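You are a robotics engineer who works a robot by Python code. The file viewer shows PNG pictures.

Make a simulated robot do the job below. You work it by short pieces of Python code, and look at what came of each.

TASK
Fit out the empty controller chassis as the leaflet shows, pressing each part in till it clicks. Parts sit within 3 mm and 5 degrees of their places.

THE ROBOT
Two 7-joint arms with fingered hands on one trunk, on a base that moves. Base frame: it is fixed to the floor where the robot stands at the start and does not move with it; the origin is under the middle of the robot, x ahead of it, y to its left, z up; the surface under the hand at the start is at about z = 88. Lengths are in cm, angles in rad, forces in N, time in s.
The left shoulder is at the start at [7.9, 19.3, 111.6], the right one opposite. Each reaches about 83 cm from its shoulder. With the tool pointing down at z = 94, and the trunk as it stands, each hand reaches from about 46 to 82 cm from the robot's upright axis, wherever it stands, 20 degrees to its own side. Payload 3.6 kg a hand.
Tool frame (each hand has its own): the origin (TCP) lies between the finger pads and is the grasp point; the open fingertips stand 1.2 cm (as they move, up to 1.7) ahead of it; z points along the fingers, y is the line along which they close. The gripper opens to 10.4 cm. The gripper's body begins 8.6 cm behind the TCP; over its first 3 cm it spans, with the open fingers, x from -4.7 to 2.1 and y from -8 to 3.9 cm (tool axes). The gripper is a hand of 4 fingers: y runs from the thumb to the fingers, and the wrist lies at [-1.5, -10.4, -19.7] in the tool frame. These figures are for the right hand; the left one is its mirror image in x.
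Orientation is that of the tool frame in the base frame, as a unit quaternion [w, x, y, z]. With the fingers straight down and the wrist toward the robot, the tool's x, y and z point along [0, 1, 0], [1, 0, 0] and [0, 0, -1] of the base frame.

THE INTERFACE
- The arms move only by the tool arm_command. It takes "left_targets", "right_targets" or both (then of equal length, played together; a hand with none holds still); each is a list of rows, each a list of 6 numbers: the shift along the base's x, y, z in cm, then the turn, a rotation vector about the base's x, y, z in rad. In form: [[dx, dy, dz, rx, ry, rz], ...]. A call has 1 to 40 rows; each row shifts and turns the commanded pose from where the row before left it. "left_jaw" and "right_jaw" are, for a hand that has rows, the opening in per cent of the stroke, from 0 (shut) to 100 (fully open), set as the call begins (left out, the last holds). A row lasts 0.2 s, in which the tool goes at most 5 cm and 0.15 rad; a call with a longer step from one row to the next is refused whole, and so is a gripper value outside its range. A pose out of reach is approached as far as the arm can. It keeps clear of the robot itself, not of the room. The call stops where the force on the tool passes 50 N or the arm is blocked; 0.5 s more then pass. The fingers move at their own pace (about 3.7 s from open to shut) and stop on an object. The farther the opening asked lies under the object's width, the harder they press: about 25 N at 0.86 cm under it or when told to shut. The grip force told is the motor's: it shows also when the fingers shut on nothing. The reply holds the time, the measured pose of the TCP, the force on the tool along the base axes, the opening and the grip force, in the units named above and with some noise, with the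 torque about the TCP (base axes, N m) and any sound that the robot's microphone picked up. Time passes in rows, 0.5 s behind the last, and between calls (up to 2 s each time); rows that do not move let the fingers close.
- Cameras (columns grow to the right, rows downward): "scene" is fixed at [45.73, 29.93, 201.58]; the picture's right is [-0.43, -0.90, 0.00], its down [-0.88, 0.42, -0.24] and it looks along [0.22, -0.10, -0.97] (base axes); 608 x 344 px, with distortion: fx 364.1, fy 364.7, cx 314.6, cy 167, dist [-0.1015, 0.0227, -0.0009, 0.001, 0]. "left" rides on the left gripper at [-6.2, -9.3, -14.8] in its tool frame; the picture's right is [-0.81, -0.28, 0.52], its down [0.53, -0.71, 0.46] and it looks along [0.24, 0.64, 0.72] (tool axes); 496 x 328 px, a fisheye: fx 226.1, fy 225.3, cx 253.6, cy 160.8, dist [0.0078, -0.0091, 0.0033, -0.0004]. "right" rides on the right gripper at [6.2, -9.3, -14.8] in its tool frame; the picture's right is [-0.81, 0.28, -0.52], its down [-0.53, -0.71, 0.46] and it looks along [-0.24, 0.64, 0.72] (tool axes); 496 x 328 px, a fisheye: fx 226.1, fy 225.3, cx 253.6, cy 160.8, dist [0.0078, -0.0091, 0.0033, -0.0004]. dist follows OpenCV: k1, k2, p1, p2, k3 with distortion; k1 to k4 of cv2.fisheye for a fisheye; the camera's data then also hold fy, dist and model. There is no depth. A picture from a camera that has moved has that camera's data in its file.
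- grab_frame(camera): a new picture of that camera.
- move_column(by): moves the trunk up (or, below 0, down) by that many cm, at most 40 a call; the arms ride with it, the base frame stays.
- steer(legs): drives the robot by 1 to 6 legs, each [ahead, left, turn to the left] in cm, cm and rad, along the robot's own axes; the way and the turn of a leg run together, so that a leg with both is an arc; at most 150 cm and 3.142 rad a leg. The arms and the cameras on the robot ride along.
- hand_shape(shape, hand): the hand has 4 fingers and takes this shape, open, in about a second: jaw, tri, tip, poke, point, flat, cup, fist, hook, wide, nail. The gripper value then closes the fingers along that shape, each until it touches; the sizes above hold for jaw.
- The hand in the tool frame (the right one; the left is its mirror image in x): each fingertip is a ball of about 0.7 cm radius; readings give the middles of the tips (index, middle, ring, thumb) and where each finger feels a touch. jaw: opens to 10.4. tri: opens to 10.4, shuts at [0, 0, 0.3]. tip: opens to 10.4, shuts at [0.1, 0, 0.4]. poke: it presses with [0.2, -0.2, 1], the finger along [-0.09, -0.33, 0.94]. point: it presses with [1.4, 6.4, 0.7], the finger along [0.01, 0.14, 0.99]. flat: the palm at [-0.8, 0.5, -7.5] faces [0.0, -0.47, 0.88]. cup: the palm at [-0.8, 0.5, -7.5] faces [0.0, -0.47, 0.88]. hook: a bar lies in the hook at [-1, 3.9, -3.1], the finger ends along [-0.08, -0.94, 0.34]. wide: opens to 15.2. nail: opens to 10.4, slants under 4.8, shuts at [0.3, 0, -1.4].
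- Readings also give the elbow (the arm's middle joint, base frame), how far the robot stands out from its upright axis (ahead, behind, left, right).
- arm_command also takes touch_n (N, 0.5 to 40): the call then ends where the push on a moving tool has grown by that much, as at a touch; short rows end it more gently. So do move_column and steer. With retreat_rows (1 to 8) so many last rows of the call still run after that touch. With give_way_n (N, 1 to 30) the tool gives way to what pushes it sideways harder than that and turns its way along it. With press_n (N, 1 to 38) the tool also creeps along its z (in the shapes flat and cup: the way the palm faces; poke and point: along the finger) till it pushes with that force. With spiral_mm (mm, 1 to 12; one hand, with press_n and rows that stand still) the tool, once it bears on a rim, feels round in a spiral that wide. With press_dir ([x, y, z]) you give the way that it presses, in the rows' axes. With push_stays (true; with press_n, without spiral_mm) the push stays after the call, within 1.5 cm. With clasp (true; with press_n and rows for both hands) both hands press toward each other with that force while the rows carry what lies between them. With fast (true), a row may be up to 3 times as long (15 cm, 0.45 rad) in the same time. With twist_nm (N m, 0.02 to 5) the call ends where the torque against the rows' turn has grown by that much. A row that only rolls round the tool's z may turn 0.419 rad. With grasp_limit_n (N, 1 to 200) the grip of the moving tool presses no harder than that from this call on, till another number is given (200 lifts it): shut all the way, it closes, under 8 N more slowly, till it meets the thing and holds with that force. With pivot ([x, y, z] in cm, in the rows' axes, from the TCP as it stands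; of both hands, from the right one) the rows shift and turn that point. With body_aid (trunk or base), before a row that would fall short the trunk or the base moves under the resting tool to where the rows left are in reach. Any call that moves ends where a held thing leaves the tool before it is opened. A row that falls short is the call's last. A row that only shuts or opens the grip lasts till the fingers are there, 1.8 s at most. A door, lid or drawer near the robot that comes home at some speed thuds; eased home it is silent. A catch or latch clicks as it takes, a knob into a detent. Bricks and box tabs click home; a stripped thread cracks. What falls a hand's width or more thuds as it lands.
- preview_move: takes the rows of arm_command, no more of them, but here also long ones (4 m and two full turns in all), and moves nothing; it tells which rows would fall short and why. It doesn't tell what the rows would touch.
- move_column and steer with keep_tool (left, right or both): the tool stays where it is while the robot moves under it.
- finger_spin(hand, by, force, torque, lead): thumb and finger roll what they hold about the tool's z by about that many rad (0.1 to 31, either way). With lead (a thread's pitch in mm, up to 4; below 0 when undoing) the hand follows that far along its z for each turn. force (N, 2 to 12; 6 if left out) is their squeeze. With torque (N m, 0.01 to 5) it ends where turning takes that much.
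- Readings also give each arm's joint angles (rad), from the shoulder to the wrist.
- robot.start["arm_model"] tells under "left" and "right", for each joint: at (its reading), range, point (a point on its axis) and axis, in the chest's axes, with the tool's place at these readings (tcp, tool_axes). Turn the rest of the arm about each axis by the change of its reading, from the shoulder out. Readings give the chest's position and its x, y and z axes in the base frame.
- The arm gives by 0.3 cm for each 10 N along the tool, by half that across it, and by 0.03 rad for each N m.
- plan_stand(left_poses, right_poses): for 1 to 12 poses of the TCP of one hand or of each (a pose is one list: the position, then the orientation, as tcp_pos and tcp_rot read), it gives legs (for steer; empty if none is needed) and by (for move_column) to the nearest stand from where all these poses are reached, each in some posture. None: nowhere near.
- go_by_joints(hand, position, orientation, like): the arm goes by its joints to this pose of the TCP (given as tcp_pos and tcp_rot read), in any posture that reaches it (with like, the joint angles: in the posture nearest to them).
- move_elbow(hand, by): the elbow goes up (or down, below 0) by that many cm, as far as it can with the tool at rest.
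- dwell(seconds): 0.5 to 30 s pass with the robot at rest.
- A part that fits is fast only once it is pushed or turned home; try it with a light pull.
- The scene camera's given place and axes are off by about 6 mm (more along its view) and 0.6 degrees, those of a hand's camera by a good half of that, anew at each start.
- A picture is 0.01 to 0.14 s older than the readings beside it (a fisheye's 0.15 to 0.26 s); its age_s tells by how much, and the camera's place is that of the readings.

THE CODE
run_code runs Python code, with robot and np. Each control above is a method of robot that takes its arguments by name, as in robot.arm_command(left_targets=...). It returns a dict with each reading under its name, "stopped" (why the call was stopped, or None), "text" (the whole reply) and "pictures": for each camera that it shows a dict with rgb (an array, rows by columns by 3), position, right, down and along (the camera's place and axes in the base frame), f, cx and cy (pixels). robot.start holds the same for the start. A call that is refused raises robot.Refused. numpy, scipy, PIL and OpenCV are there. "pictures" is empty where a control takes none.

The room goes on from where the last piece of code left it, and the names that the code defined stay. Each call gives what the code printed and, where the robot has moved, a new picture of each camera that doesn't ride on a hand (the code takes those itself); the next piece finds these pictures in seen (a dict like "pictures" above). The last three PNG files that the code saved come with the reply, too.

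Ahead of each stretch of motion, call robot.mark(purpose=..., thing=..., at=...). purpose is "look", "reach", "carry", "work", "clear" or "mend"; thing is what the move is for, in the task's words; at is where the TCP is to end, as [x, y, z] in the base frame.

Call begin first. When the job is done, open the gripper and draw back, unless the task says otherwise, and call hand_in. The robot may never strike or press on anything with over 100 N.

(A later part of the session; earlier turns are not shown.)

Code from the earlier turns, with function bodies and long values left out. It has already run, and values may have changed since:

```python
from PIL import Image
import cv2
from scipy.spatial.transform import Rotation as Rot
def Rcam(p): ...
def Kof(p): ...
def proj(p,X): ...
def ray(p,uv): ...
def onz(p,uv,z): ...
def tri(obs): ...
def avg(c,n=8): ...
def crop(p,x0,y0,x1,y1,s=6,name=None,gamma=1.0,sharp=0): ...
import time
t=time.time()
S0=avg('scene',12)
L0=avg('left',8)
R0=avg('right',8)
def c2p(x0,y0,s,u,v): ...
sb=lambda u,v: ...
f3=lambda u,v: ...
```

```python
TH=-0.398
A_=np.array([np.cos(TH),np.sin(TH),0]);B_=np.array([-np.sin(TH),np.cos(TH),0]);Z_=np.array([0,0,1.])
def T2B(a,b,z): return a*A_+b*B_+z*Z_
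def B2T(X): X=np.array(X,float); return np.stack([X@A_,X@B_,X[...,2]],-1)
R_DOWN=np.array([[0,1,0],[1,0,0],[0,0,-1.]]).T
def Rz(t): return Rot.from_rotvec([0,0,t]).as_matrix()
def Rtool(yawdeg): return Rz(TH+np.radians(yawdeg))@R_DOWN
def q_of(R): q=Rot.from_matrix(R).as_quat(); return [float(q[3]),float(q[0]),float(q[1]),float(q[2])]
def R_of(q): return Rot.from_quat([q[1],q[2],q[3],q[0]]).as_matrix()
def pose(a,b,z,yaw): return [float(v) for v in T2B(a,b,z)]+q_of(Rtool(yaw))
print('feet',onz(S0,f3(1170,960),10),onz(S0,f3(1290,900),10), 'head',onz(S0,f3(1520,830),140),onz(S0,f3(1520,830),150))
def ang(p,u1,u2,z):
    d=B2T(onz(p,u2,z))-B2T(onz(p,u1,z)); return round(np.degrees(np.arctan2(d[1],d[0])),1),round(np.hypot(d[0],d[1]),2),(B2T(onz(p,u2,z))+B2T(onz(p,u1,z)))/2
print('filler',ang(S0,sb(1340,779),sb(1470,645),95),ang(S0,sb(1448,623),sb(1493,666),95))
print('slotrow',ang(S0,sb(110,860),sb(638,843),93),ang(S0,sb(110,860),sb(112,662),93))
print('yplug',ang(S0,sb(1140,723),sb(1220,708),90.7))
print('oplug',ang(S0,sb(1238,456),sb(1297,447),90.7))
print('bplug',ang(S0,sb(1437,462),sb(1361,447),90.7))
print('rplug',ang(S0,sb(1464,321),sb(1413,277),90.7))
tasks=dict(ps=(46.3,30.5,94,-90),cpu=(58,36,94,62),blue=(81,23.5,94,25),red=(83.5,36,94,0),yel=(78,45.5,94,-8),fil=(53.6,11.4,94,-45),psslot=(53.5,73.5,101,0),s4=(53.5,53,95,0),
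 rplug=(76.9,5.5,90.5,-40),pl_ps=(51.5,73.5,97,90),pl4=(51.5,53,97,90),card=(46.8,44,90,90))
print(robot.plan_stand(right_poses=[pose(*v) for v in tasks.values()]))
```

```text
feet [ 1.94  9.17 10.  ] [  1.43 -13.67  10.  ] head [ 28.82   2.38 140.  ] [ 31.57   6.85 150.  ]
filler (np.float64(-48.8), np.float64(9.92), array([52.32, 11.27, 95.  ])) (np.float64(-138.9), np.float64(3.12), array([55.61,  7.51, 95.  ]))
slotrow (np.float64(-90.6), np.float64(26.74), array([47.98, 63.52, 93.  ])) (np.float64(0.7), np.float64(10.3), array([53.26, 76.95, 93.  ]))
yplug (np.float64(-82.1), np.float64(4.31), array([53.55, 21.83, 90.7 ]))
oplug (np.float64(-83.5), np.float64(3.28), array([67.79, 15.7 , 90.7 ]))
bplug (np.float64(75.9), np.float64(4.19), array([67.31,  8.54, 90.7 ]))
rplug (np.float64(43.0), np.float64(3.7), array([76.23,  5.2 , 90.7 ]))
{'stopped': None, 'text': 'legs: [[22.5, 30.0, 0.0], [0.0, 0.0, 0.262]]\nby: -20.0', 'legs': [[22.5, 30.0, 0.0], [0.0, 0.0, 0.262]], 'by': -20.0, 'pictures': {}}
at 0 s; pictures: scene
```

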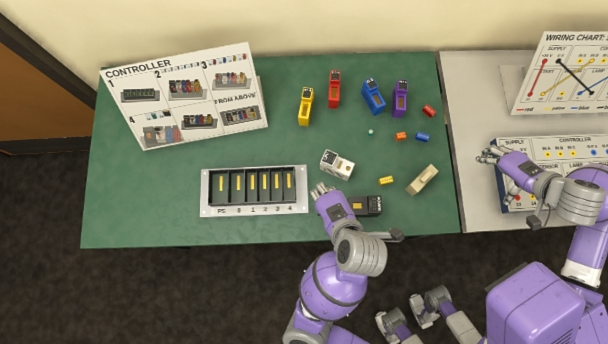

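```python
from scipy.optimize import least_squares
AM=robot.start['arm_model']['right']
jat=np.array(AM['at']);jr=np.array(AM['range']);jp=np.array(AM['point']);ja=np.array(AM['axis']);ja/=np.linalg.norm(ja,axis=1)[:,None]
def rod(a,t):
    K=np.array([[0,-a[2],a[1]],[a[2],0,-a[0]],[-a[1],a[0],0]]); return np.eye(3)+np.sin(t)*K+(1-np.cos(t))*K@K
Rt0=np.array(AM['tool_axes']).T; u_,s_,v_=np.linalg.svd(Rt0);Rt0=u_@v_
def fk(q,full=False):
    R=np.eye(3);t=np.zeros(3);pts=[];axs=[]
    for i in range(7):
        pts.append(R@jp[i]+t);axs.append(R@ja[i])
        Ri=rod(ja[i],q[i]-jat[i]); t=t+R@(jp[i]-Ri@jp[i]); R=R@Ri
    p=R@np.array(AM['tcp'])+t
    if full: return p,R@Rt0,np.array(pts),np.array(axs)
    return p,R@Rt0
CH_P=np.array(robot.start['chest position']);CH_R=np.array(robot.start['chest axes']).T
def chest_for(x,y,h,dz=0): return np.array([x,y,dz])+Rz(h)@CH_P, Rz(h)@CH_R
def ik(p,R,ch,q0,iters=60,center=0.3):
    pc=ch[1].T@(p-ch[0]);Rc=ch[1].T@R;q=np.array(q0,float)
    for it in range(iters):
        pp,RR,pts,axs=fk(q,True)
        e=np.r_[(pc-pp)/30,Rot.from_matrix(Rc@RR.T).as_rotvec()]
        J=np.r_[(np.cross(axs,pp-pts)/30).T,axs.T]
        Jp=J.T@np.linalg.inv(J@J.T+1e-3*np.eye(6))
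        g=np.exp(-(q-jr[:,0])/0.2)-np.exp(-(jr[:,1]-q)/0.2)
        dq=Jp@e+(center if it<iters-8 else 0)*(np.eye(7)-Jp@J)@g*0.3
        dq*=min(1,0.3/(np.abs(dq).max()+1e-9)); q=np.clip(q+dq,jr[:,0],jr[:,1])
    pp,RR,pts,axs=fk(q,True)
    err=np.linalg.norm(pc-pp)+30*np.linalg.norm(Rot.from_matrix(Rc@RR.T).as_rotvec())
    return q,err,min((q-jr[:,0]).min(),(jr[:,1]-q).min()),ch[0]+ch[1]@pts[3]
tasks=dict(ps=(46.3,30.5,94,-90),psslot=(53.5,73.5,101,0),cpu=(58,36,94,62),blue=(81,23.5,94,25),red=(83.5,36,94,0),yel=(78,45.5,94,-8),fil=(52.6,11.4,94,-49),s4=(53.5,53,95,0),
 rplugA=(76.5,5.5,90.5,-47),rplugB=(76.5,5.5,90.5,133),bplugA=(67.3,8.5,90.5,-14),bplugB=(67.3,8.5,90.5,166),oplug=(67.8,15.7,90.5,6),yplug=(53.5,22,90.5,8),
 pl_ps=(51.5,73.5,97,90),pl4=(51.5,53,97,90),pl_psN=(51.5,73.5,97,-90),pl4N=(51.5,53,97,-90),card=(46.8,44,90,90),cardN=(46.8,44,90,-90),cardin=(53,68,97,0))
def test(a0,b0,hd,dz=0):
    x,y,_=T2B(a0,b0,0);ch=chest_for(x,y,TH+np.radians(hd),dz)
    print('stand',a0,b0,hd,'sh',B2T(ch[0]+ch[1]@jp[1]))
    for n,(a,b,z,yw) in tasks.items():
        q=jat.copy()
        for f in [0,.33,.66,1]:
            q,e,m,el=ik(T2B(a,b,z),Rtool(hd+(yw-hd)*f),ch,q,iters=25)
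        print(f'  {n:8s} err {e:5.2f} margin {m:.2f}',q,B2T(el))
test(4,45,35)
test(6,42,25,8)
```

```text
stand 4 45 35 sh [ 21.62  33.78 111.68]
  ps       err 14.49 margin 0.00 [ 2.17  1.46 -1.49  2.5  -1.4   2.01  0.12] [ 44.48  12.35 112.21]
  psslot   err  0.00 margin 0.25 [ 2.43  0.35 -1.67  1.66 -1.9   1.76 -1.29] [ 49.97  43.89 120.39]
  cpu      err 11.63 margin 0.00 [ 2.15  1.85 -1.52  2.14 -1.41  1.01 -3.  ] [ 34.65   5.28 111.7 ]
  blue     err  9.92 margin 0.00 [ 1.67  1.46 -0.97  1.18 -1.58  1.05 -3.  ] [ 44.09  11.96 110.64]
  red      err  0.00 margin 0.61 [ 2.01  1.21 -1.34  1.29 -2.07  1.19 -2.4 ] [ 49.03  18.61 110.79]
  yel      err  0.00 margin 0.53 [ 1.94  1.07 -1.24  1.53 -2.26  1.48 -1.98] [ 50.68  22.27 109.39]
  fil      err  0.00 margin 0.13 [ 2.15  2.31 -1.5   2.38 -2.16  1.61 -1.64] [ 20.49   2.47 111.35]
  s4       err  0.00 margin 0.14 [ 2.14  1.03 -1.46  2.37 -2.1   1.87 -1.3 ] [ 51.35  23.87 112.25]
  rplugA   err  0.00 margin 0.72 [ 2.05  1.66 -1.56  1.29 -2.14  1.23 -1.96] [ 39.64   8.14 111.71]
  rplugB   err 93.52 margin 0.00 [ 1.76  1.24 -0.21  0.36 -1.78  2.01 -2.99] [ 47.41  16.01 110.61]
  bplugA   err  0.00 margin 0.51 [ 2.14  2.05 -1.62  1.76 -1.98  1.   -2.45] [ 28.58   3.23 111.36]
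  bplugB   err 171.18 margin 0.00 [ 0.2  -0.4  -1.65  0.03  1.02  2.01  0.85] [ 5.15 40.39 85.86]
  oplug    err  0.00 margin 0.28 [ 2.09  2.   -1.6   1.82 -1.82  0.91 -2.72] [ 30.26   3.66 111.91]
  yplug    err  0.00 margin 0.08 [ 1.9   2.34 -1.54  2.44 -2.02  0.85 -2.36] [ 20.15   2.79 116.09]
  pl_ps    err  0.97 margin 0.00 [ 2.09  0.68 -1.37  1.74 -1.63  1.11 -3.  ] [ 52.95  34.58 111.48]
  pl4      err  8.85 margin 0.00 [ 1.69  1.31 -0.9   2.18 -1.44  1.2  -3.  ] [ 46.9   15.46 108.98]
  pl_psN   err  0.29 margin 0.00 [ 2.46 -0.16 -2.22  0.76 -0.97  2.01 -0.25] [ 41.5   56.48 120.14]
  pl4N     err  0.00 margin 0.12 [ 2.68  0.57 -2.14  1.83 -1.1   1.89  0.09] [ 49.96  35.67 124.93]
  card     err 17.29 margin 0.00 [ 1.7   1.74 -1.25  2.41 -1.38  0.83 -3.  ] [ 38.05   7.16 113.51]
  cardN    err  0.00 margin 0.15 [ 2.51  0.87 -2.09  2.24 -1.3   1.86  0.33] [ 51.54  27.63 118.69]
  cardin   err  0.00 margin 0.23 [ 2.36  0.52 -1.68  1.92 -1.97  1.77 -1.19] [ 51.87  39.11 117.92]
stand 6 42 25 sh [ 21.41  27.89 119.68]
  ps       err  0.00 margin 0.11 [ 2.35  0.99 -2.06  2.39 -1.55  1.9   0.27] [ 49.21  13.73 122.59]
  psslot   err  0.00 margin 0.34 [ 2.23  0.   -1.67  1.43 -2.07  1.67 -1.29] [ 48.33  43.61 122.8 ]
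  cpu      err  3.81 margin 0.00 [ 1.62  1.49 -1.25  2.16 -1.72  0.79 -3.  ] [ 38.96   1.99 117.97]
  blue     err  3.71 margin 0.00 [ 1.91  1.23 -1.47  1.25 -1.63  0.81 -3.  ] [ 45.24   7.7  117.15]
  red      err  0.00 margin 0.65 [ 1.88  0.89 -1.35  1.23 -2.21  1.1  -2.25] [ 50.28  16.67 114.96]
  yel      err  0.00 margin 0.48 [ 1.87  0.73 -1.35  1.4  -2.38  1.38 -1.86] [ 51.5   21.3  113.95]
  fil      err  0.00 margin 0.06 [ 1.93  1.94 -1.68  2.45 -2.38  1.53 -1.23] [ 26.44  -3.01 121.07]
  s4       err  0.00 margin 0.25 [ 2.05  0.64 -1.67  2.2  -2.29  1.76 -1.17] [ 52.45  24.25 117.46]
  rplugA   err  0.00 margin 0.59 [ 1.59  1.39 -1.23  1.36 -2.28  1.2  -1.73] [ 41.19   3.84 116.2 ]
  rplugB   err 99.20 margin 0.00 [ 1.99  0.9  -0.64  0.03 -1.85  2.   -3.  ] [ 50.25  15.65 119.28]
  bplugA   err  0.00 margin 0.63 [ 1.86  1.76 -1.66  1.84 -2.23  0.83 -2.04] [ 32.01  -1.59 120.18]
  bplugB   err 110.55 margin 0.00 [ 1.71  0.74 -1.55  0.03 -0.49  2.01 -3.  ] [ 50.09  20.3  109.6 ]
  oplug    err  0.00 margin 0.64 [ 1.53  1.69 -1.34  1.88 -2.12  0.69 -2.3 ] [ 34.34  -0.63 120.71]
  yplug    err  0.00 margin 0.05 [ 1.75  1.89 -1.7   2.47 -2.56  0.88 -1.86] [ 28.16  -2.63 121.9 ]
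  pl_ps    err  1.58 margin 0.00 [ 2.11  0.33 -1.64  1.53 -1.64  0.85 -3.  ] [ 52.09  34.2  118.94]
  pl4      err  5.77 margin 0.00 [ 2.05  0.99 -1.59  2.1  -1.62  0.88 -3.  ] [ 49.41  13.91 118.24]
  pl_psN   err 20.99 margin 0.00 [ 2.08 -0.4  -1.81  0.03 -1.66  2.01 -0.52] [ 40.14  52.95 117.88]
  pl4N     err  0.00 margin 0.20 [ 2.42  0.23 -2.05  1.62 -1.2   1.8   0.12] [ 50.52  36.53 127.4 ]
  card     err  7.59 margin 0.00 [ 2.08  1.28 -1.92  2.33 -1.8   0.66 -3.  ] [ 44.04   6.27 118.22]
  cardN    err  0.00 margin 0.25 [ 2.24  0.48 -2.04  2.01 -1.42  1.76  0.36] [ 52.66  29.07 121.59]
  cardin   err  0.00 margin 0.32 [ 2.17  0.17 -1.71  1.7  -2.14  1.69 -1.17] [ 50.69  39.   120.67]
at 0 s; pictures: none, as the robot has not moved
```

```python
qflip=np.array([2.1,1.0,-1.2,1.8,1.3,-1.3,0.7])
tasks=dict(ps=(46.3,30.5,94,0),psslot=(53.5,73.5,95,90),psup=(53.5,73.5,103,90),cpu=(60,39.5,96.5,62),cpus=(56.5,68,98,0),cpuup=(56.5,68,104,0),blue=(83.8,25,96.5,25),red=(87,36,96.5,0),redup=(87,36,106,0),yel=(81,45.3,96.5,-8),fil=(52.6,11.4,96,41),s4=(56.5,53,97,0),
 rplugA=(76.5,5.5,90.5,-47),rplugB=(76.5,5.5,90.5,133),bplugA=(67.3,8.5,90.5,-14),bplugB=(67.3,8.5,90.5,166),oplug=(67.8,15.7,90.5,6),yplug=(53.5,22,90.5,8),
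 pl_ps=(51.5,73.5,97,90),pl4=(51.5,53,97,90),pl2N=(51.5,60,97,-90),pl4N=(51.5,53,97,-90),card=(46.8,44,90,90),card0=(46.8,44,90,0),cardin=(53,68,97,0))
def test(a0,b0,hd,dz=0):
    x,y,_=T2B(a0,b0,0);ch=chest_for(x,y,TH+np.radians(hd),dz)
    print('stand',a0,b0,hd,'sh',B2T(ch[0]+ch[1]@jp[1]),'leftTCP',B2T(np.array([x,y,dz])+Rz(TH+np.radians(hd))@np.array([54.5,20.5,116.6])))
    for n,(a,b,z,yw) in tasks.items():
        q=qflip.copy()
        for f in [0,.33,.66,1]:
            q,e,m,el=ik(T2B(a,b,z),Rtool(hd+(yw-hd)*f),ch,q,iters=25)
        print(f'  {n:8s} err {e:5.2f} margin {m:.2f}',q,B2T(el))
test(4,47,35,0)
test(4,47,35,8)
```

```text
stand 4 47 35 sh [ 21.62  35.78 111.68] leftTCP [ 36.89  95.05 116.6 ]
  ps       err 21.62 margin 0.00 [ 2.09  2.43 -1.42  2.51  1.13 -1.26  1.11] [ 16.88   4.83 112.91]
  psslot   err  0.00 margin 0.77 [ 2.04  0.74 -1.36  1.74  1.51 -1.09  0.03] [ 52.9   34.57 110.14]
  psup     err  0.00 margin 0.75 [ 2.14  0.7  -1.25  1.68  1.6  -1.26  0.03] [ 52.93  35.84 113.13]
  cpu      err  0.00 margin 0.44 [ 1.93  1.77 -1.25  2.07  1.78 -1.03 -0.18] [ 36.88   8.45 113.23]
  cpus     err  0.00 margin 0.24 [ 2.33  0.61 -1.63  1.9   1.13 -1.76  1.83] [ 52.38  38.28 117.15]
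  cpuup    err  0.00 margin 0.23 [ 2.49  0.6  -1.64  1.84  1.27 -1.78  1.77] [ 51.33  38.15 121.36]
  blue     err  0.00 margin 0.88 [ 1.98  1.35 -1.18  0.95  1.56 -1.13 -0.27] [ 46.54  16.78 111.44]
  red      err  0.00 margin 0.82 [ 2.07  1.11 -1.31  1.03  1.12 -1.18  0.54] [ 50.32  23.2  111.62]
  redup    err  0.00 margin 0.64 [ 2.28  1.02 -1.26  0.89  1.08 -1.37  0.41] [ 51.03  25.61 115.42]
  yel      err  0.00 margin 0.58 [ 2.05  1.07 -1.32  1.38  0.94 -1.42  1.04] [ 50.88  24.57 111.19]
  fil      err  0.00 margin 0.15 [ 2.21  2.41 -1.44  1.86  1.96 -1.25 -0.69] [ 17.34   4.78 110.17]
  s4       err  0.00 margin 0.19 [ 2.18  1.12 -1.44  2.32  1.07 -1.81  1.7 ] [ 50.26  23.13 112.97]
  rplugA   err  0.00 margin 0.85 [ 1.74  1.67 -1.29  1.23  1.06 -1.16  1.14] [ 39.52  10.07 112.57]
  rplugB   err 17.82 margin 0.05 [ 2.15  1.16 -0.46  0.16  0.59 -1.96 -2.86] [ 48.8   20.46 114.6 ]
  bplugA   err  0.00 margin 0.48 [ 1.58  2.08 -1.38  1.71  1.36 -0.7   0.72] [ 29.35   6.25 118.76]
  bplugB   err 13.24 margin 0.00 [ 2.09  1.08 -2.5   0.04  2.43 -2.01 -3.  ] [ 50.2   23.28 108.69]
  oplug    err  0.00 margin 0.54 [ 1.69  2.03 -1.39  1.77  1.48 -0.71  0.38] [ 30.28   6.1  116.8 ]
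  yplug    err  0.00 margin 0.12 [ 1.83  2.38 -1.53  2.39  1.18 -0.76  0.71] [ 19.13   5.13 117.7 ]
  pl_ps    err  0.00 margin 0.71 [ 2.07  0.74 -1.34  1.8   1.51 -1.13  0.11] [ 52.93  34.69 111.05]
  pl4      err  0.00 margin 0.31 [ 1.97  1.42 -1.23  2.2   1.79 -1.11 -0.19] [ 45.23  15.17 111.54]
  pl2N     err  0.58 margin 0.00 [ 2.86  0.21 -2.49  1.65  2.32 -1.63  3.  ] [ 44.38  45.77 130.76]
  pl4N     err  1.89 margin 0.00 [ 2.97  0.39 -2.56  1.89  2.23 -1.58  3.  ] [ 45.08  39.69 132.08]
  card     err  0.00 margin 0.10 [ 1.7   1.83 -1.29  2.42  1.83 -0.81 -0.49] [ 35.72   7.94 114.53]
  card0    err 19.37 margin 0.00 [ 1.8   1.51 -1.37  2.51  0.84 -1.77  1.87] [ 43.24  13.12 110.72]
  cardin   err  0.00 margin 0.24 [ 2.37  0.58 -1.69  1.99  1.18 -1.77  1.97] [ 52.09  39.22 118.14]
stand 4 47 35 sh [ 21.62  35.78 119.68] leftTCP [ 36.89  95.05 124.6 ]
  ps       err 22.33 margin 0.00 [ 1.9   2.34 -1.82  2.51  0.57 -1.08  1.37] [ 19.71   4.72 123.32]
  psslot   err  0.00 margin 0.78 [ 1.96  0.75 -1.5   1.73  1.43 -0.9   0.03] [ 52.67  34.23 115.71]
  psup     err  0.00 margin 0.77 [ 2.04  0.74 -1.36  1.74  1.51 -1.09  0.03] [ 52.9   34.57 118.14]
  cpu      err  0.00 margin 0.44 [ 1.73  1.77 -1.35  2.08  1.69 -0.75 -0.22] [ 37.17   8.63 121.53]
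  cpus     err  0.00 margin 0.26 [ 2.09  0.62 -1.59  1.92  0.92 -1.75  1.86] [ 52.83  38.39 118.7 ]
  cpuup    err  0.00 margin 0.25 [ 2.28  0.62 -1.62  1.91  1.08 -1.76  1.84] [ 52.61  38.32 123.61]
  blue     err  0.00 margin 0.92 [ 1.82  1.36 -1.29  0.96  1.71 -0.9  -0.31] [ 46.2   16.45 117.7 ]
  red      err  0.00 margin 1.00 [ 1.93  1.12 -1.38  1.03  1.13 -1.    0.63] [ 50.07  22.88 117.18]
  redup    err  0.00 margin 0.79 [ 2.1   1.11 -1.3   1.01  1.11 -1.21  0.53] [ 50.42  23.43 120.13]
  yel      err  0.00 margin 0.73 [ 1.89  1.07 -1.34  1.39  0.88 -1.27  1.14] [ 50.57  24.25 116.36]
  fil      err  0.00 margin 0.16 [ 2.01  2.41 -1.69  1.86  2.1  -0.88 -0.89] [ 17.45   4.8  121.83]
  s4       err  0.00 margin 0.19 [ 1.9   1.12 -1.43  2.33  0.82 -1.73  1.75] [ 49.98  22.84 116.44]
  rplugA   err  0.00 margin 0.95 [ 1.72  1.61 -1.53  1.18  1.08 -0.95  1.28] [ 40.78  10.99 119.16]
  rplugB   err 20.89 margin 0.00 [ 1.69  1.1  -2.48  0.06  2.86 -1.87 -3.  ] [ 48.06  21.41 110.93]
  bplugA   err  0.00 margin 0.58 [ 1.35  1.98 -1.48  1.66  1.17 -0.42  1.01] [ 33.13   7.5  126.74]
  bplugB   err 13.61 margin 0.00 [ 1.85  1.07 -2.5   0.09  2.63 -1.96 -3.  ] [ 49.38  22.89 112.93]
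  oplug    err  0.00 margin 0.62 [ 1.49  1.94 -1.5   1.72  1.35 -0.41  0.55] [ 33.37   7.21 124.95]
  yplug    err  0.00 margin 0.18 [ 1.88  2.27 -1.85  2.33  0.78 -0.64  0.94] [ 21.93   4.65 123.28]
  pl_ps    err  0.00 margin 0.70 [ 1.98  0.75 -1.48  1.81  1.4  -0.95  0.11] [ 52.75  34.12 116.49]
  pl4      err  0.00 margin 0.30 [ 1.84  1.43 -1.37  2.21  1.63 -0.89 -0.24] [ 44.88  14.82 118.23]
  pl2N     err  2.94 margin 0.00 [ 2.73  0.15 -2.57  1.66  2.29 -1.44  3.  ] [ 45.38  48.82 135.41]
  pl4N     err  6.84 margin 0.00 [ 2.8   0.35 -2.57  1.9   2.14 -1.41  3.  ] [ 47.15  42.48 136.57]
  card     err  0.00 margin 0.16 [ 1.3   1.75 -1.23  2.35  1.65 -0.54 -0.51] [ 38.47   9.5  122.47]
  card0    err 13.73 margin 0.00 [ 1.57  1.41 -1.58  2.51  0.43 -1.68  1.96] [ 44.45  14.7  115.57]
  cardin   err  0.00 margin 0.23 [ 2.11  0.58 -1.66  2.    0.94 -1.78  1.99] [ 52.73  39.53 119.16]
at 0 s; pictures: none, as the robot has not moved
```

```python
VIEWS={'S0':S0,'L0':L0,'R0':R0}
R0['tcp']=np.array(robot.start['right_tcp_pos']);R0['rot']=R_of(robot.start['right_tcp_rot'])
robot.mark(purpose='reach',thing='power module',at=[65.5,43.0,118.7])
r=robot.steer(legs=[[22.1,52.4,0.126]])
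print(r['text'])
ST=r
```

```text
time_s: 5.1
left_tcp_pos: [69.11, 80.85, 116.53]
left_tcp_rot: [0.0, 0.66, 0.751, 0.0]
left_force: [0.1, 0.0, 0.1]
left_torque: [0.01, 0.0, 0.0]
left_opening: 10.35
left_gripper_force: 0.1
left_shape: jaw
left_fingertips: [[-0.58, 5.77, 0.33], [1.04, 5.95, 0.41], [2.77, 5.94, -0.03], [-0.01, -5.91, 0.2]]
left_joint angles: [2.143, 0.686, -0.719, 1.712, 1.115, -2.011, 0.716]
left_elbow: [45.81, 94.76, 114.09]
right_tcp_pos: [64.55, 42.82, 118.72]
right_tcp_rot: [-0.001, 0.66, 0.751, 0.0]
right_force: [0.4, 0.8, 0.3]
right_torque: [0.01, -0.01, 0.0]
right_opening: 10.38
right_gripper_force: 0.1
right_shape: jaw
right_fingertips: [[0.63, 5.79, 0.3], [-1.08, 5.95, 0.36], [-2.8, 5.92, 0.04], [-0.02, -5.91, 0.25]]
right_joint angles: [2.409, 0.792, -0.932, 1.983, -1.665, 2.011, -2.056]
right_elbow: [52.69, 17.95, 119.7]
trunk travel left (down, up): [-34.8, 18.8]
robot x, y, heading: [17.76, 53.15, 0.125]
stands out: [62.0, 27.4, 45.5, 47.4]
chest position: [24.03, 54.31, 112.71]
chest axes: [[0.8437, 0.1092, -0.5256], [-0.1285, 0.9917, -0.0002], [0.5212, 0.0677, 0.8507]]
at 5 s; pictures: scene
```

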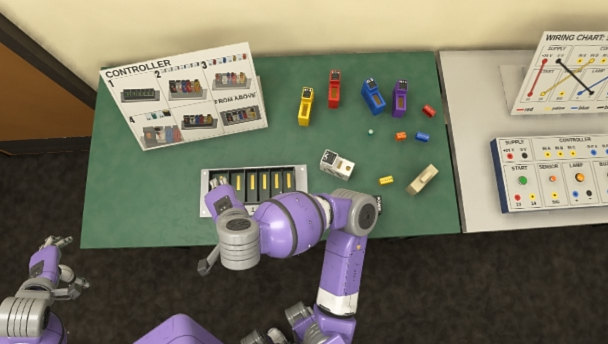

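```python
def snap(name,c='right',n=8,show=True,s=3):
    p=avg(c,n); p['cam']=c; VIEWS[name]=p
    if show: crop(p,0,0,p['rgb'].shape[1],p['rgb'].shape[0],s,name+'.png',gamma=0.8,sharp=0.5)
    return p
S0['cam']='scene';L0['cam']='left';R0['cam']='right'
S1=snap('S1','scene');L1=snap('L1','left');R1=snap('R1')
for i in range(4):
    p=robot.grab_frame(camera='right')['pictures']['right']; print(p['position'].tolist(),p['along'].tolist())
```

```text
[54.57, 47.81, 133.43] [0.6701, -0.1587, -0.7251]
[54.57, 47.81, 133.43] [0.6701, -0.1587, -0.7251]
[54.57, 47.81, 133.43] [0.6701, -0.1587, -0.7251]
[54.57, 47.81, 133.43] [0.6701, -0.1587, -0.7251]
at 5 s; pictures: S1.png, L1.png, R1.png
```

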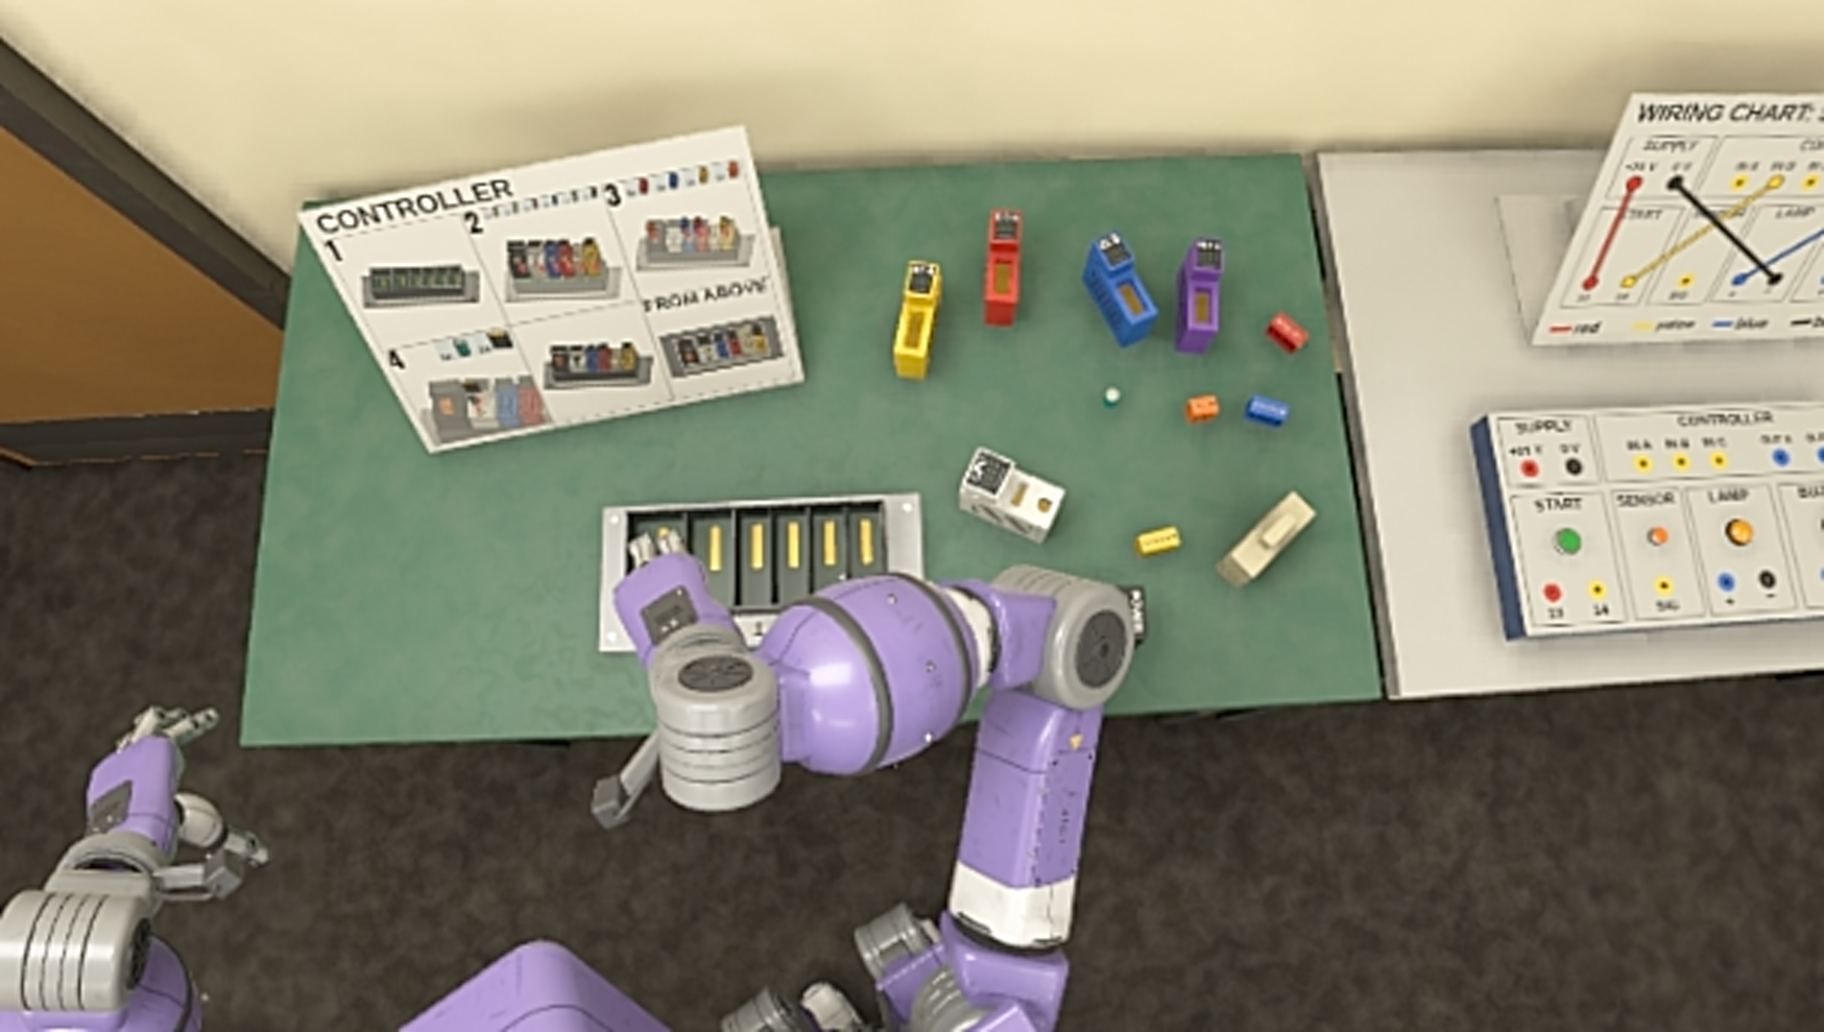

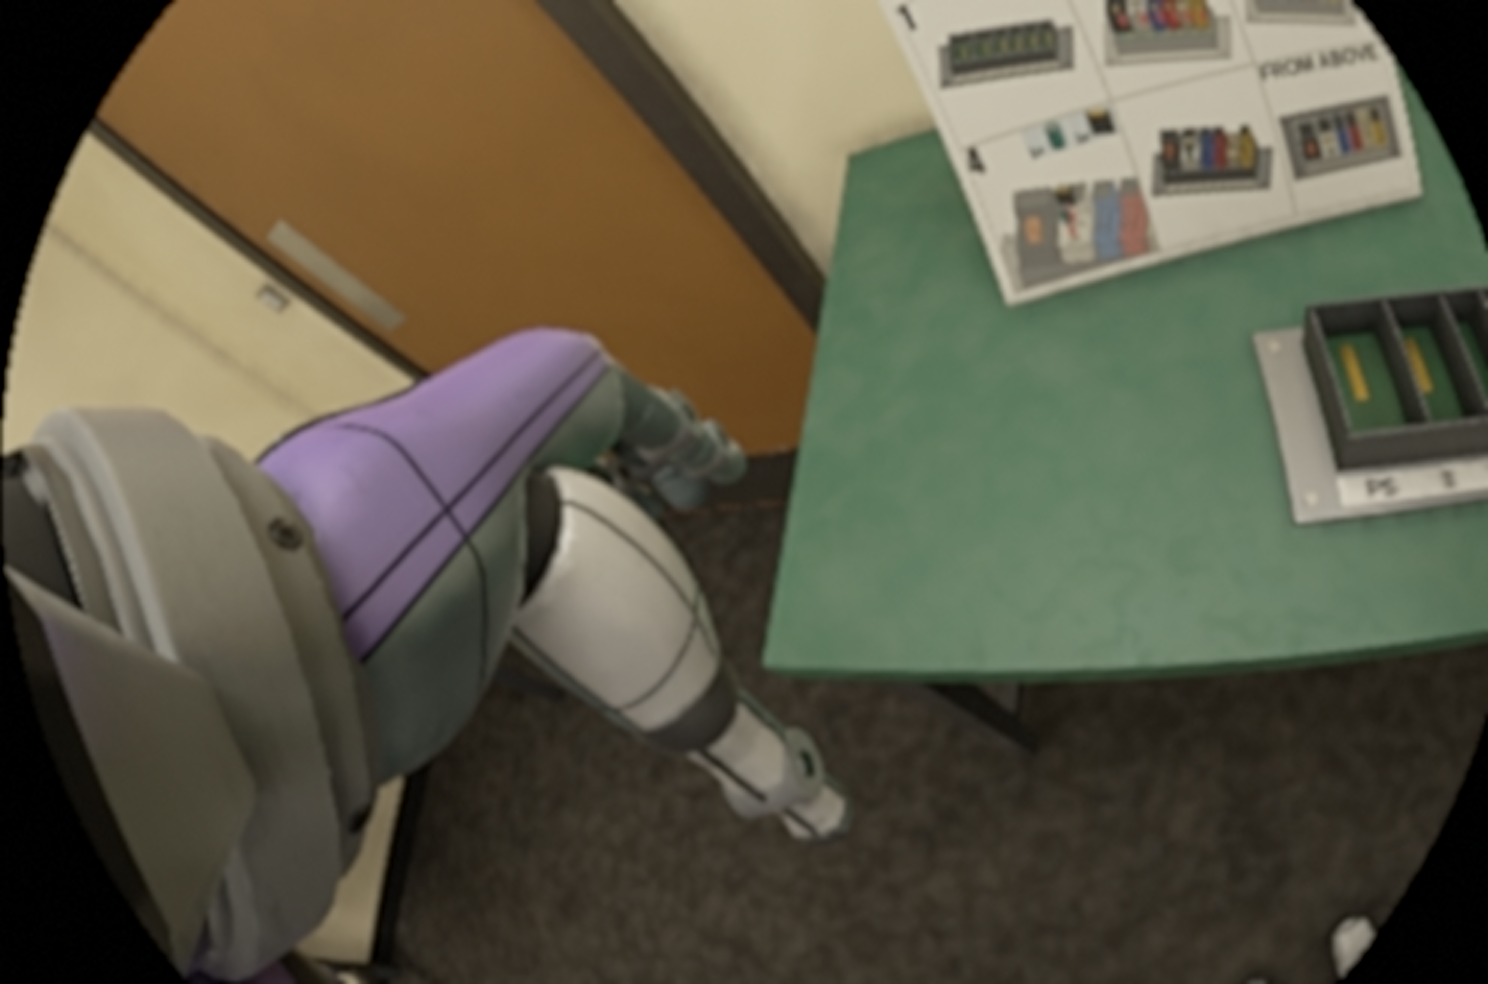

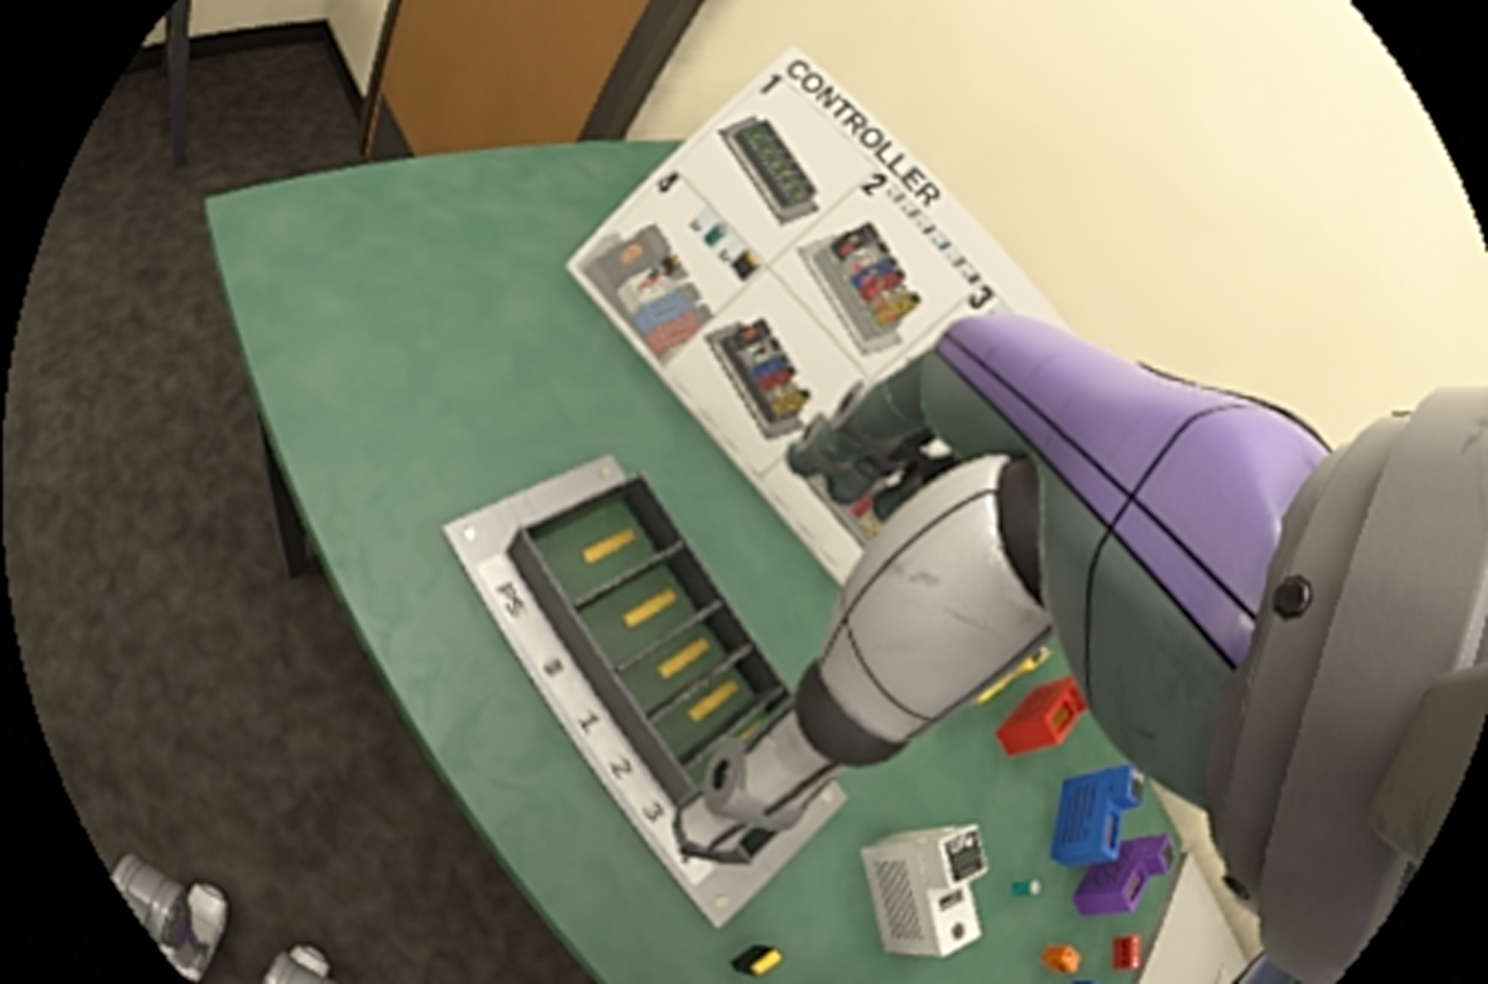

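```python
def chest(): return np.array(ST['chest position']),np.array(ST['chest axes']).T
q0=np.array(ST['right_joint angles'])
q1,e,m,el=ik(T2B(46.0,30.3,108),Rtool(3),chest(),qflip);print(q1,e,m,B2T(el))
for f in np.linspace(0,1,11):
    p,R=fk(q0+(q1-q0)*f);ch=chest();print(B2T(ch[0]+ch[1]@p),B2T(ch[1]@R[:,2]))
print(ang(S0,sb(950,823),sb(1062,818),95),ang(S0,sb(1078,919),sb(1150,916),96.5),ang(S0,sb(1150,916),sb(1147,813),96.5))
```

```text
[ 2.09  2.06 -0.94  2.21  1.56 -1.53  0.63] 2.2966412486494286e-14 0.3043339277093118 [ 15.8   12.52 113.76]
[ 42.95  64.63 118.66] [ 0. -0. -1.]
[ 37.38  68.   119.09] [-0.38  0.31 -0.87]
[ 32.12  69.51 124.05] [-0.7   0.55 -0.46]
[ 30.52  68.7  132.34] [-0.75  0.65  0.13]
[ 34.25  65.41 140.72] [-0.44  0.6   0.66]
[ 42.41  59.86 145.49] [0.12 0.43 0.9 ]
[ 51.87  52.75 144.29] [0.68 0.18 0.71]
[ 58.78  45.19 137.19] [ 0.98 -0.03  0.2 ]
[ 60.29  38.43 126.52] [ 0.9  -0.15 -0.4 ]
[ 55.62  33.39 115.75] [ 0.52 -0.12 -0.85]
[ 46.   30.3 108. ] [ 0.  0. -1.]
(np.float64(-90.2), np.float64(5.56), array([47.79, 31.86, 95.  ])) (np.float64(-90.5), np.float64(3.5), array([42.57, 27.17, 96.5 ])) (np.float64(-3.3), np.float64(5.04), array([45.07, 25.27, 96.5 ]))
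at 5 s; pictures: none, as the robot has not moved
```

```python
def L(x): return [float(v) for v in x]
def state(r=None):
    global ST
    if r is not None and 'right_tcp_pos' in r: ST=r
    R=R_of(ST['right_tcp_rot']);y=B2T(R[:,1])
    extra=[l for l in ST['text'].split('\n') if not l.startswith(('left_','right_','time_s','trunk travel','robot x','stands out','chest '))]
    print('t',ST['time_s'],'tcp',B2T(ST['right_tcp_pos']),'yaw %.2f'%np.degrees(np.arctan2(y[1],y[0])),'z',np.round(B2T(R[:,2])[:2]*57.3,2),'F',B2T(ST['right_force']),'T',B2T(ST['right_torque']),'open',ST['right_opening'],'gf',ST['right_gripper_force'],'stop',ST['stopped'],extra)
robot.mark(purpose='reach',thing='power module',at=L(T2B(45.5,30.3,108)))
try:
    r=robot.go_by_joints(hand='right',position=L(T2B(45.5,30.3,108)),orientation=q_of(Rtool(0)),like=L(q1))
    state(r);print(r['text'])
    R2=snap('R2')
except robot.Refused as e: print('refused',e)
```

```text
t 9.8 tcp [ 45.58  30.2  108.04] yaw 0.06 z [0.35 0.32] F [-0.59 -0.14 -0.4 ] T [ 0.02 -0.   -0.01] open 10.39 gf 0.1 stop None []
time_s: 9.8
left_tcp_pos: [69.12, 80.84, 116.54]
left_tcp_rot: [0.0, 0.66, 0.751, 0.0]
left_force: [-0.3, 0.2, -0.9]
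left_torque: [0.01, -0.01, 0.01]
left_opening: 10.35
left_gripper_force: 0.0
left_shape: jaw
left_fingertips: [[-0.58, 5.77, 0.33], [1.04, 5.95, 0.41], [2.77, 5.94, -0.03], [-0.01, -5.91, 0.2]]
left_joint angles: [2.145, 0.686, -0.719, 1.71, 1.115, -2.011, 0.716]
left_elbow: [45.81, 94.76, 114.09]
right_tcp_pos: [53.72, 10.18, 108.04]
right_tcp_rot: [0.001, 0.833, 0.554, 0.004]
right_force: [-0.6, 0.1, -0.4]
right_torque: [0.02, -0.01, -0.01]
right_opening: 10.39
right_gripper_force: 0.1
right_shape: jaw
right_fingertips: [[0.63, 5.79, 0.3], [-1.08, 5.95, 0.36], [-2.82, 6.02, -0.07], [-0.02, -5.91, 0.25]]
right_joint angles: [2.018, 2.1, -0.887, 2.236, 1.571, -1.496, 0.698]
right_elbow: [18.28, 5.64, 114.89]
trunk travel left (down, up): [-34.8, 18.8]
robot x, y, heading: [17.77, 53.16, 0.125]
stands out: [62.0, 27.4, 45.4, 55.0]
chest position: [24.04, 54.3, 112.69]
chest axes: [[0.8436, 0.1093, -0.5258], [-0.1284, 0.9917, 0.0], [0.5214, 0.0675, 0.8506]]
at 10 s; pictures: scene, R2.png
```

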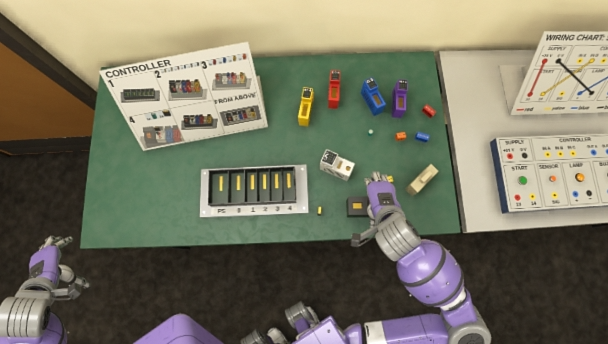

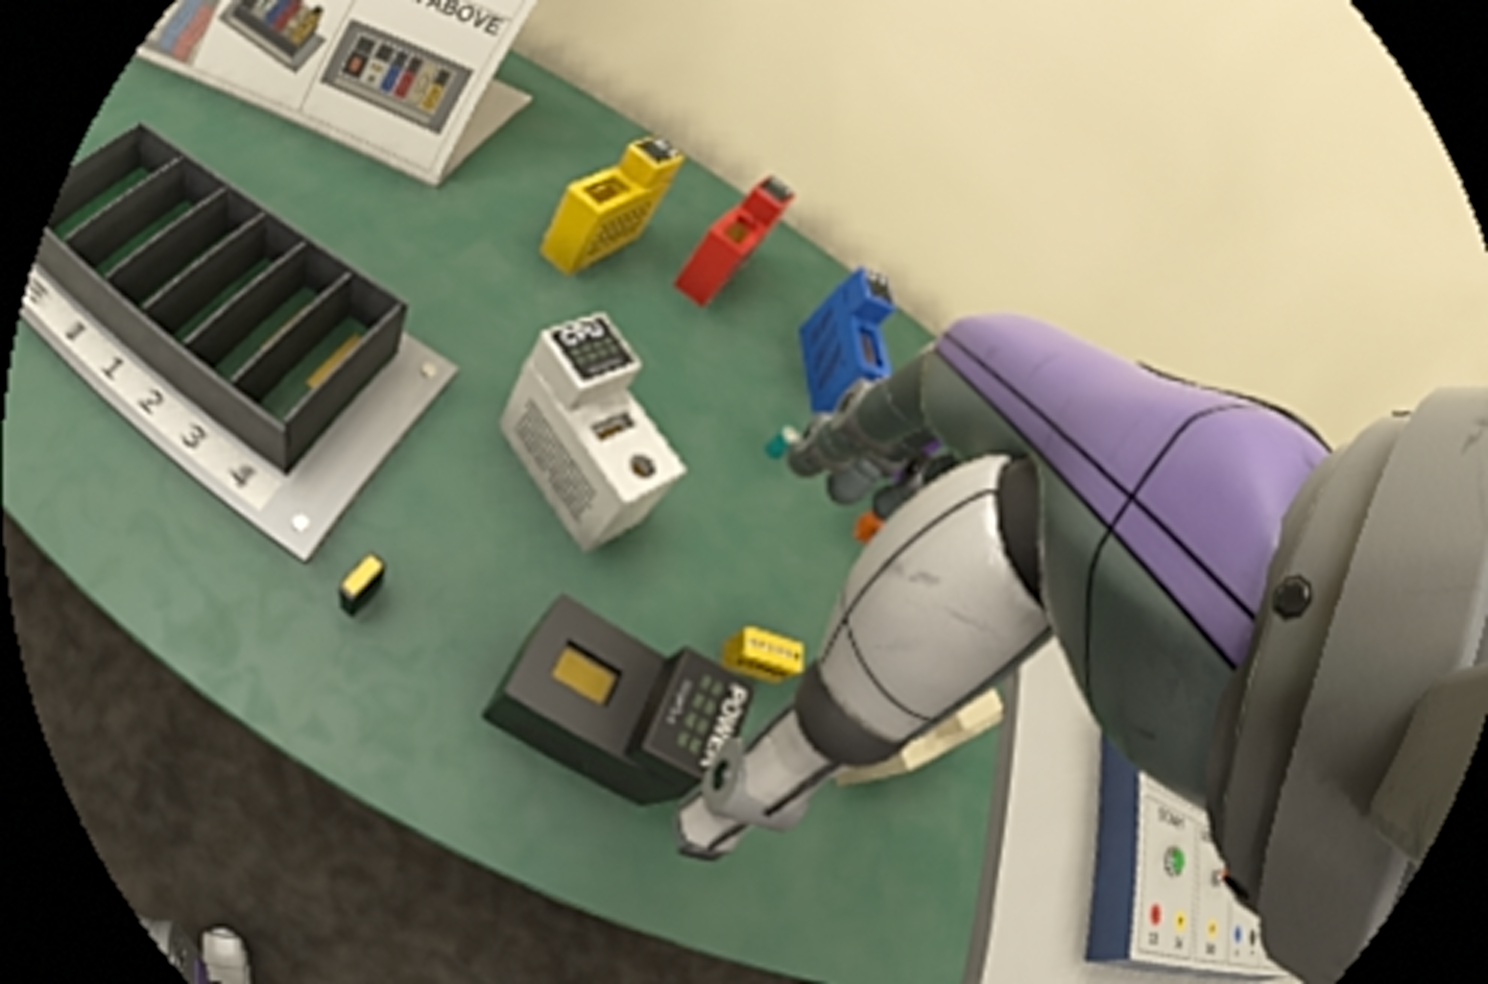

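```python
S2=snap('S2','scene',show=False)
PAR={};PRI={}
def setp(k,v,s=None):
    PAR[k]=float(v)
    if s is not None: PRI[k]=(float(v),s)
for c,(st,sr) in dict(right=(0.3,0.35),left=(0.3,0.35),scene=(0.7,0.6)).items():
    for i in range(3): setp(f'{c}.t{i}',0,st);setp(f'{c}.r{i}',0,sr)
def addview(n,st=0.02,sr=0.04):
    if VIEWS[n]['cam']!='scene':
        for i in range(3): setp(f'{n}.t{i}',0,st);setp(f'{n}.r{i}',0,sr)
for n in VIEWS: addview(n)
def rv(v):
    t=np.sqrt(v@v)
    return np.eye(3) if t<1e-12 else rod(v/t,t)
M_T=np.array([A_,B_,Z_]) # base->table
def cam(n,P=None):
    P=PAR if P is None else P
    p=VIEWS[n];c=p['cam']
    if 'R' not in p: p['R']=Rcam(p)
    R=p['R']
    t=np.array([P[f'{c}.t{i}']+P.get(f'{n}.t{i}',0) for i in range(3)]);r=np.radians([P[f'{c}.r{i}']+P.get(f'{n}.r{i}',0) for i in range(3)])
    R2=rv(r)@R@M_T.T
    return dict(position=M_T@(p['position']+R.T@t),R=R2,f=p['f'],fy=p['fy'],cx=p['cx'],cy=p['cy'],dist=p['dist'],model=p['model'],rgb=p['rgb'])
def Rcam(p):
    if 'R' in p: return p['R']
    M=np.array([p['right'],p['down'],p['along']],float)
    u,s,vt=np.linalg.svd(M); return u@vt
PTS=dict(
 sFL=dict(S0=sb(85,913),R1=f3(470,533),L1=f3(1311,498)),
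 sBL=dict(S0=sb(89,679),R1=f3(604,472),L1=f3(1274,345)),
 sFR=dict(S0=sb(684,888),L0=f3(870,675),R0=f3(217,264),R1=f3(721,902),R2=f3(300,522)),
 sBR=dict(S0=sb(674,654),L0=f3(869,516),R0=f3(341,220),R1=f3(827,798),R2=f3(428,369)),
 pFL=dict(S0=sb(60,942),R1=f3(443,528),L1=f3(1295,522)),
 pBL=dict(S0=sb(67,655),R1=f3(610,454),L1=f3(1254,333)),
 pFR=dict(S0=sb(712,918),L0=f3(891,693),R0=f3(206,279),R1=f3(720,925),R2=f3(305,557)),
 pBR=dict(S0=sb(699,625),L0=f3(886,498),R0=f3(359,226),R1=f3(847,796),R2=f3(459,368)),
 tFL=dict(S0=f3(241,744),L1=f3(763,665),R1=f3(205,200)),
 tFR=dict(S0=f3(1381,697),R0=f3(443,877)),
 lBL=dict(S0=f3(431,452),L1=f3(1008,304),R1=f3(566,264)),
 lBR=dict(S0=f3(803,380),L0=f3(764,402),R0=f3(427,128),R2=f3(433,185),L1=f3(1422,195)),
 lTL=dict(S0=f3(298,213),L0=f3(351,340),R1=f3(795,45)),
 batt=dict(S0=sb(1085,429),L0=f3(1125,319),R0=f3(574,342),R1=f3(1034,887)),
 hole=dict(S0=sb(949,649),L0=f3(1035,460),R0=f3(399,282),R1=f3(958,932),R2=f3(642,466)),
 card=dict(L0=f3(928,677),R0=f3(219,288),R1=f3(765,960),R2=f3(362,575)),
 cpuh=dict(S0=sb(837,585),L0=f3(940,424),R1=f3(965,856),R2=f3(592,348)),
 yplug=dict(S0=sb(1181,716),L0=f3(1229,493),R0=f3(437,451),R2=f3(772,646)),
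)
for k,o in PTS.items():
    X,_=tri([(cam(n),uv) for n,uv in o.items()])
    for i in range(3): setp(f'pt.{k}{i}',X[i])
def res_pts(P,C):
    out=[]
    for k,o in PTS.items():
        X=[P[f'pt.{k}{i}'] for i in range(3)]
        for n,uv in o.items(): out.append((proj(C[n],X)[0]-uv)/0.5)
    return np.concatenate(out)
def solve(keys,fun,verbose=True,nfev=30):
    x0=np.array([PAR[k] for k in keys]);pk=[(i,*PRI[k]) for i,k in enumerate(keys) if k in PRI]
    pi=np.array([p[0] for p in pk],int);pm=np.array([p[1] for p in pk]);ps=np.array([p[2] for p in pk])
    def f(x):
        P=dict(PAR);P.update(zip(keys,x));r=fun(P)
        r=np.sign(r)*np.sqrt(4*np.log1p(r*r/4))
        return np.r_[r,(x[pi]-pm)/ps]
    s=least_squares(f,x0,max_nfev=nfev,diff_step=None,x_scale='jac',ftol=1e-5)
    PAR.update(zip(keys,map(float,s.x)))
    cov=np.linalg.pinv(s.jac.T@s.jac);SD.update(zip(keys,np.sqrt(np.diag(cov))))
    if verbose: print('rms',np.sqrt(np.mean(s.fun**2)),len(s.fun))
SD={}
def show(*pre):
    for p in pre: print(p,' '.join(f"{k[len(p):]}={PAR[k]:.2f}±{SD.get(k,0):.2f}" for k in PAR if k.startswith(p)))
solve(list(PAR),lambda P:res_pts(P,{n:cam(n,P) for n in VIEWS}))
show('right.','left.','scene.')
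for k,o in PTS.items():
    X=np.array([PAR[f'pt.{k}{i}'] for i in range(3)]);print(k,X,{n:np.round(proj(cam(n),X)[0]-uv,1).tolist() for n,uv in o.items()})
tips=np.array(ST['right_fingertips'])@R_of(ST['right_tcp_rot']).T+ST['right_tcp_pos']
print(proj(cam('R2'),B2T(tips))*3+1,proj(R2,tips)*3+1)
```

```text
rms 0.5515163789554409 186
right. t0=-0.66±0.20 r0=0.34±0.17 t1=-0.41±0.19 r1=0.70±0.19 t2=-0.08±0.19 r2=0.12±0.08
left. t0=0.08±0.19 r0=0.43±0.22 t1=0.17±0.21 r1=0.12±0.18 t2=-0.58±0.20 r2=-0.04±0.13
scene. t0=-0.05±0.45 r0=-0.24±0.27 t1=-0.10±0.51 r1=0.25±0.22 t2=1.22±0.31 r2=0.32±0.10
sFL [46.65 79.64 88.58] {'S0': [-0.2, -0.1], 'R1': [-0.1, 0.1], 'L1': [0.0, 0.0]}
sBL [59.   79.73 88.64] {'S0': [0.0, 0.2], 'R1': [0.3, -0.1], 'L1': [-0.0, 0.2]}
sFR [46.73 48.4  88.95] {'S0': [0.1, -0.0], 'L0': [0.3, 0.1], 'R0': [-0.5, 0.1], 'R1': [0.2, -0.3], 'R2': [-0.0, -0.1]}
sBR [59.11 48.49 88.79] {'S0': [0.2, 0.1], 'L0': [0.4, 0.5], 'R0': [-0.1, -0.1], 'R1': [0.3, -0.6], 'R2': [-0.1, -0.1]}
pFL [45.22 80.97 88.17] {'S0': [0.1, -0.1], 'R1': [0.1, -0.2], 'L1': [0.1, 0.2]}
pBL [60.44 81.   88.5 ] {'S0': [0.1, 0.1], 'R1': [0.1, -0.1], 'L1': [0.0, 0.1]}
pFR [45.38 47.04 88.95] {'S0': [0.0, -0.8], 'L0': [-0.6, -0.1], 'R0': [-0.1, 0.6], 'R1': [-0.2, 0.6], 'R2': [0.1, -0.1]}
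pBR [60.64 47.18 88.54] {'S0': [0.0, 0.3], 'L0': [0.2, -0.1], 'R0': [0.7, -0.0], 'R1': [-0.2, 0.3], 'R2': [-0.3, -0.4]}
tFL [ 36.41 119.74  88.08] {'S0': [0.1, -0.1], 'L1': [-0.0, 0.4], 'R1': [0.3, -0.2]}
tFR [37.22 -0.17 86.74] {'S0': [-0.0, -0.2], 'R0': [-0.1, 0.1]}
lBL [ 67.55 100.88  88.3 ] {'S0': [-0.3, 0.0], 'L1': [0.1, -0.0], 'R1': [0.1, 0.2]}
lBR [74.   59.48 88.03] {'S0': [0.1, 0.3], 'L0': [-0.0, 0.5], 'R0': [-0.2, 0.3], 'R2': [0.5, -0.4], 'L1': [-0.3, -0.2]}
lTL [ 82.78 103.11 113.98] {'S0': [-0.0, 0.1], 'L0': [-0.3, -0.7], 'R1': [-0.3, 0.3]}
batt [70.25 26.1  90.27] {'S0': [0.2, 0.0], 'L0': [-0.0, -0.3], 'R0': [-0.2, 0.0], 'R1': [-0.2, -0.0]}
hole [57.33 34.65 94.75] {'S0': [0.0, 0.0], 'L0': [0.3, 0.0], 'R0': [-0.4, 0.1], 'R1': [0.0, -0.2], 'R2': [0.0, -0.3]}
card [45.7  43.63 91.02] {'L0': [-0.2, -0.1], 'R0': [0.0, 0.5], 'R1': [0.2, 0.1], 'R2': [-0.2, -0.1]}
cpuh [60.27 40.13 96.93] {'S0': [0.2, -0.1], 'L0': [-0.3, -0.2], 'R1': [-0.4, 0.2], 'R2': [0.1, 0.0]}
yplug [54.33 22.7  90.56] {'S0': [-0.8, 0.1], 'L0': [0.1, -0.4], 'R0': [-0.1, 0.0], 'R2': [-0.0, 0.2]}
[[818.43 465.47]
 [858.59 490.5 ]
 [905.61 510.5 ]
 [721.78 823.82]] [[790.02 456.21]
 [831.08 481.61]
 [878.88 501.8 ]
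 [686.21 813.53]]
at 10 s; pictures: none, as the robot has not moved
```

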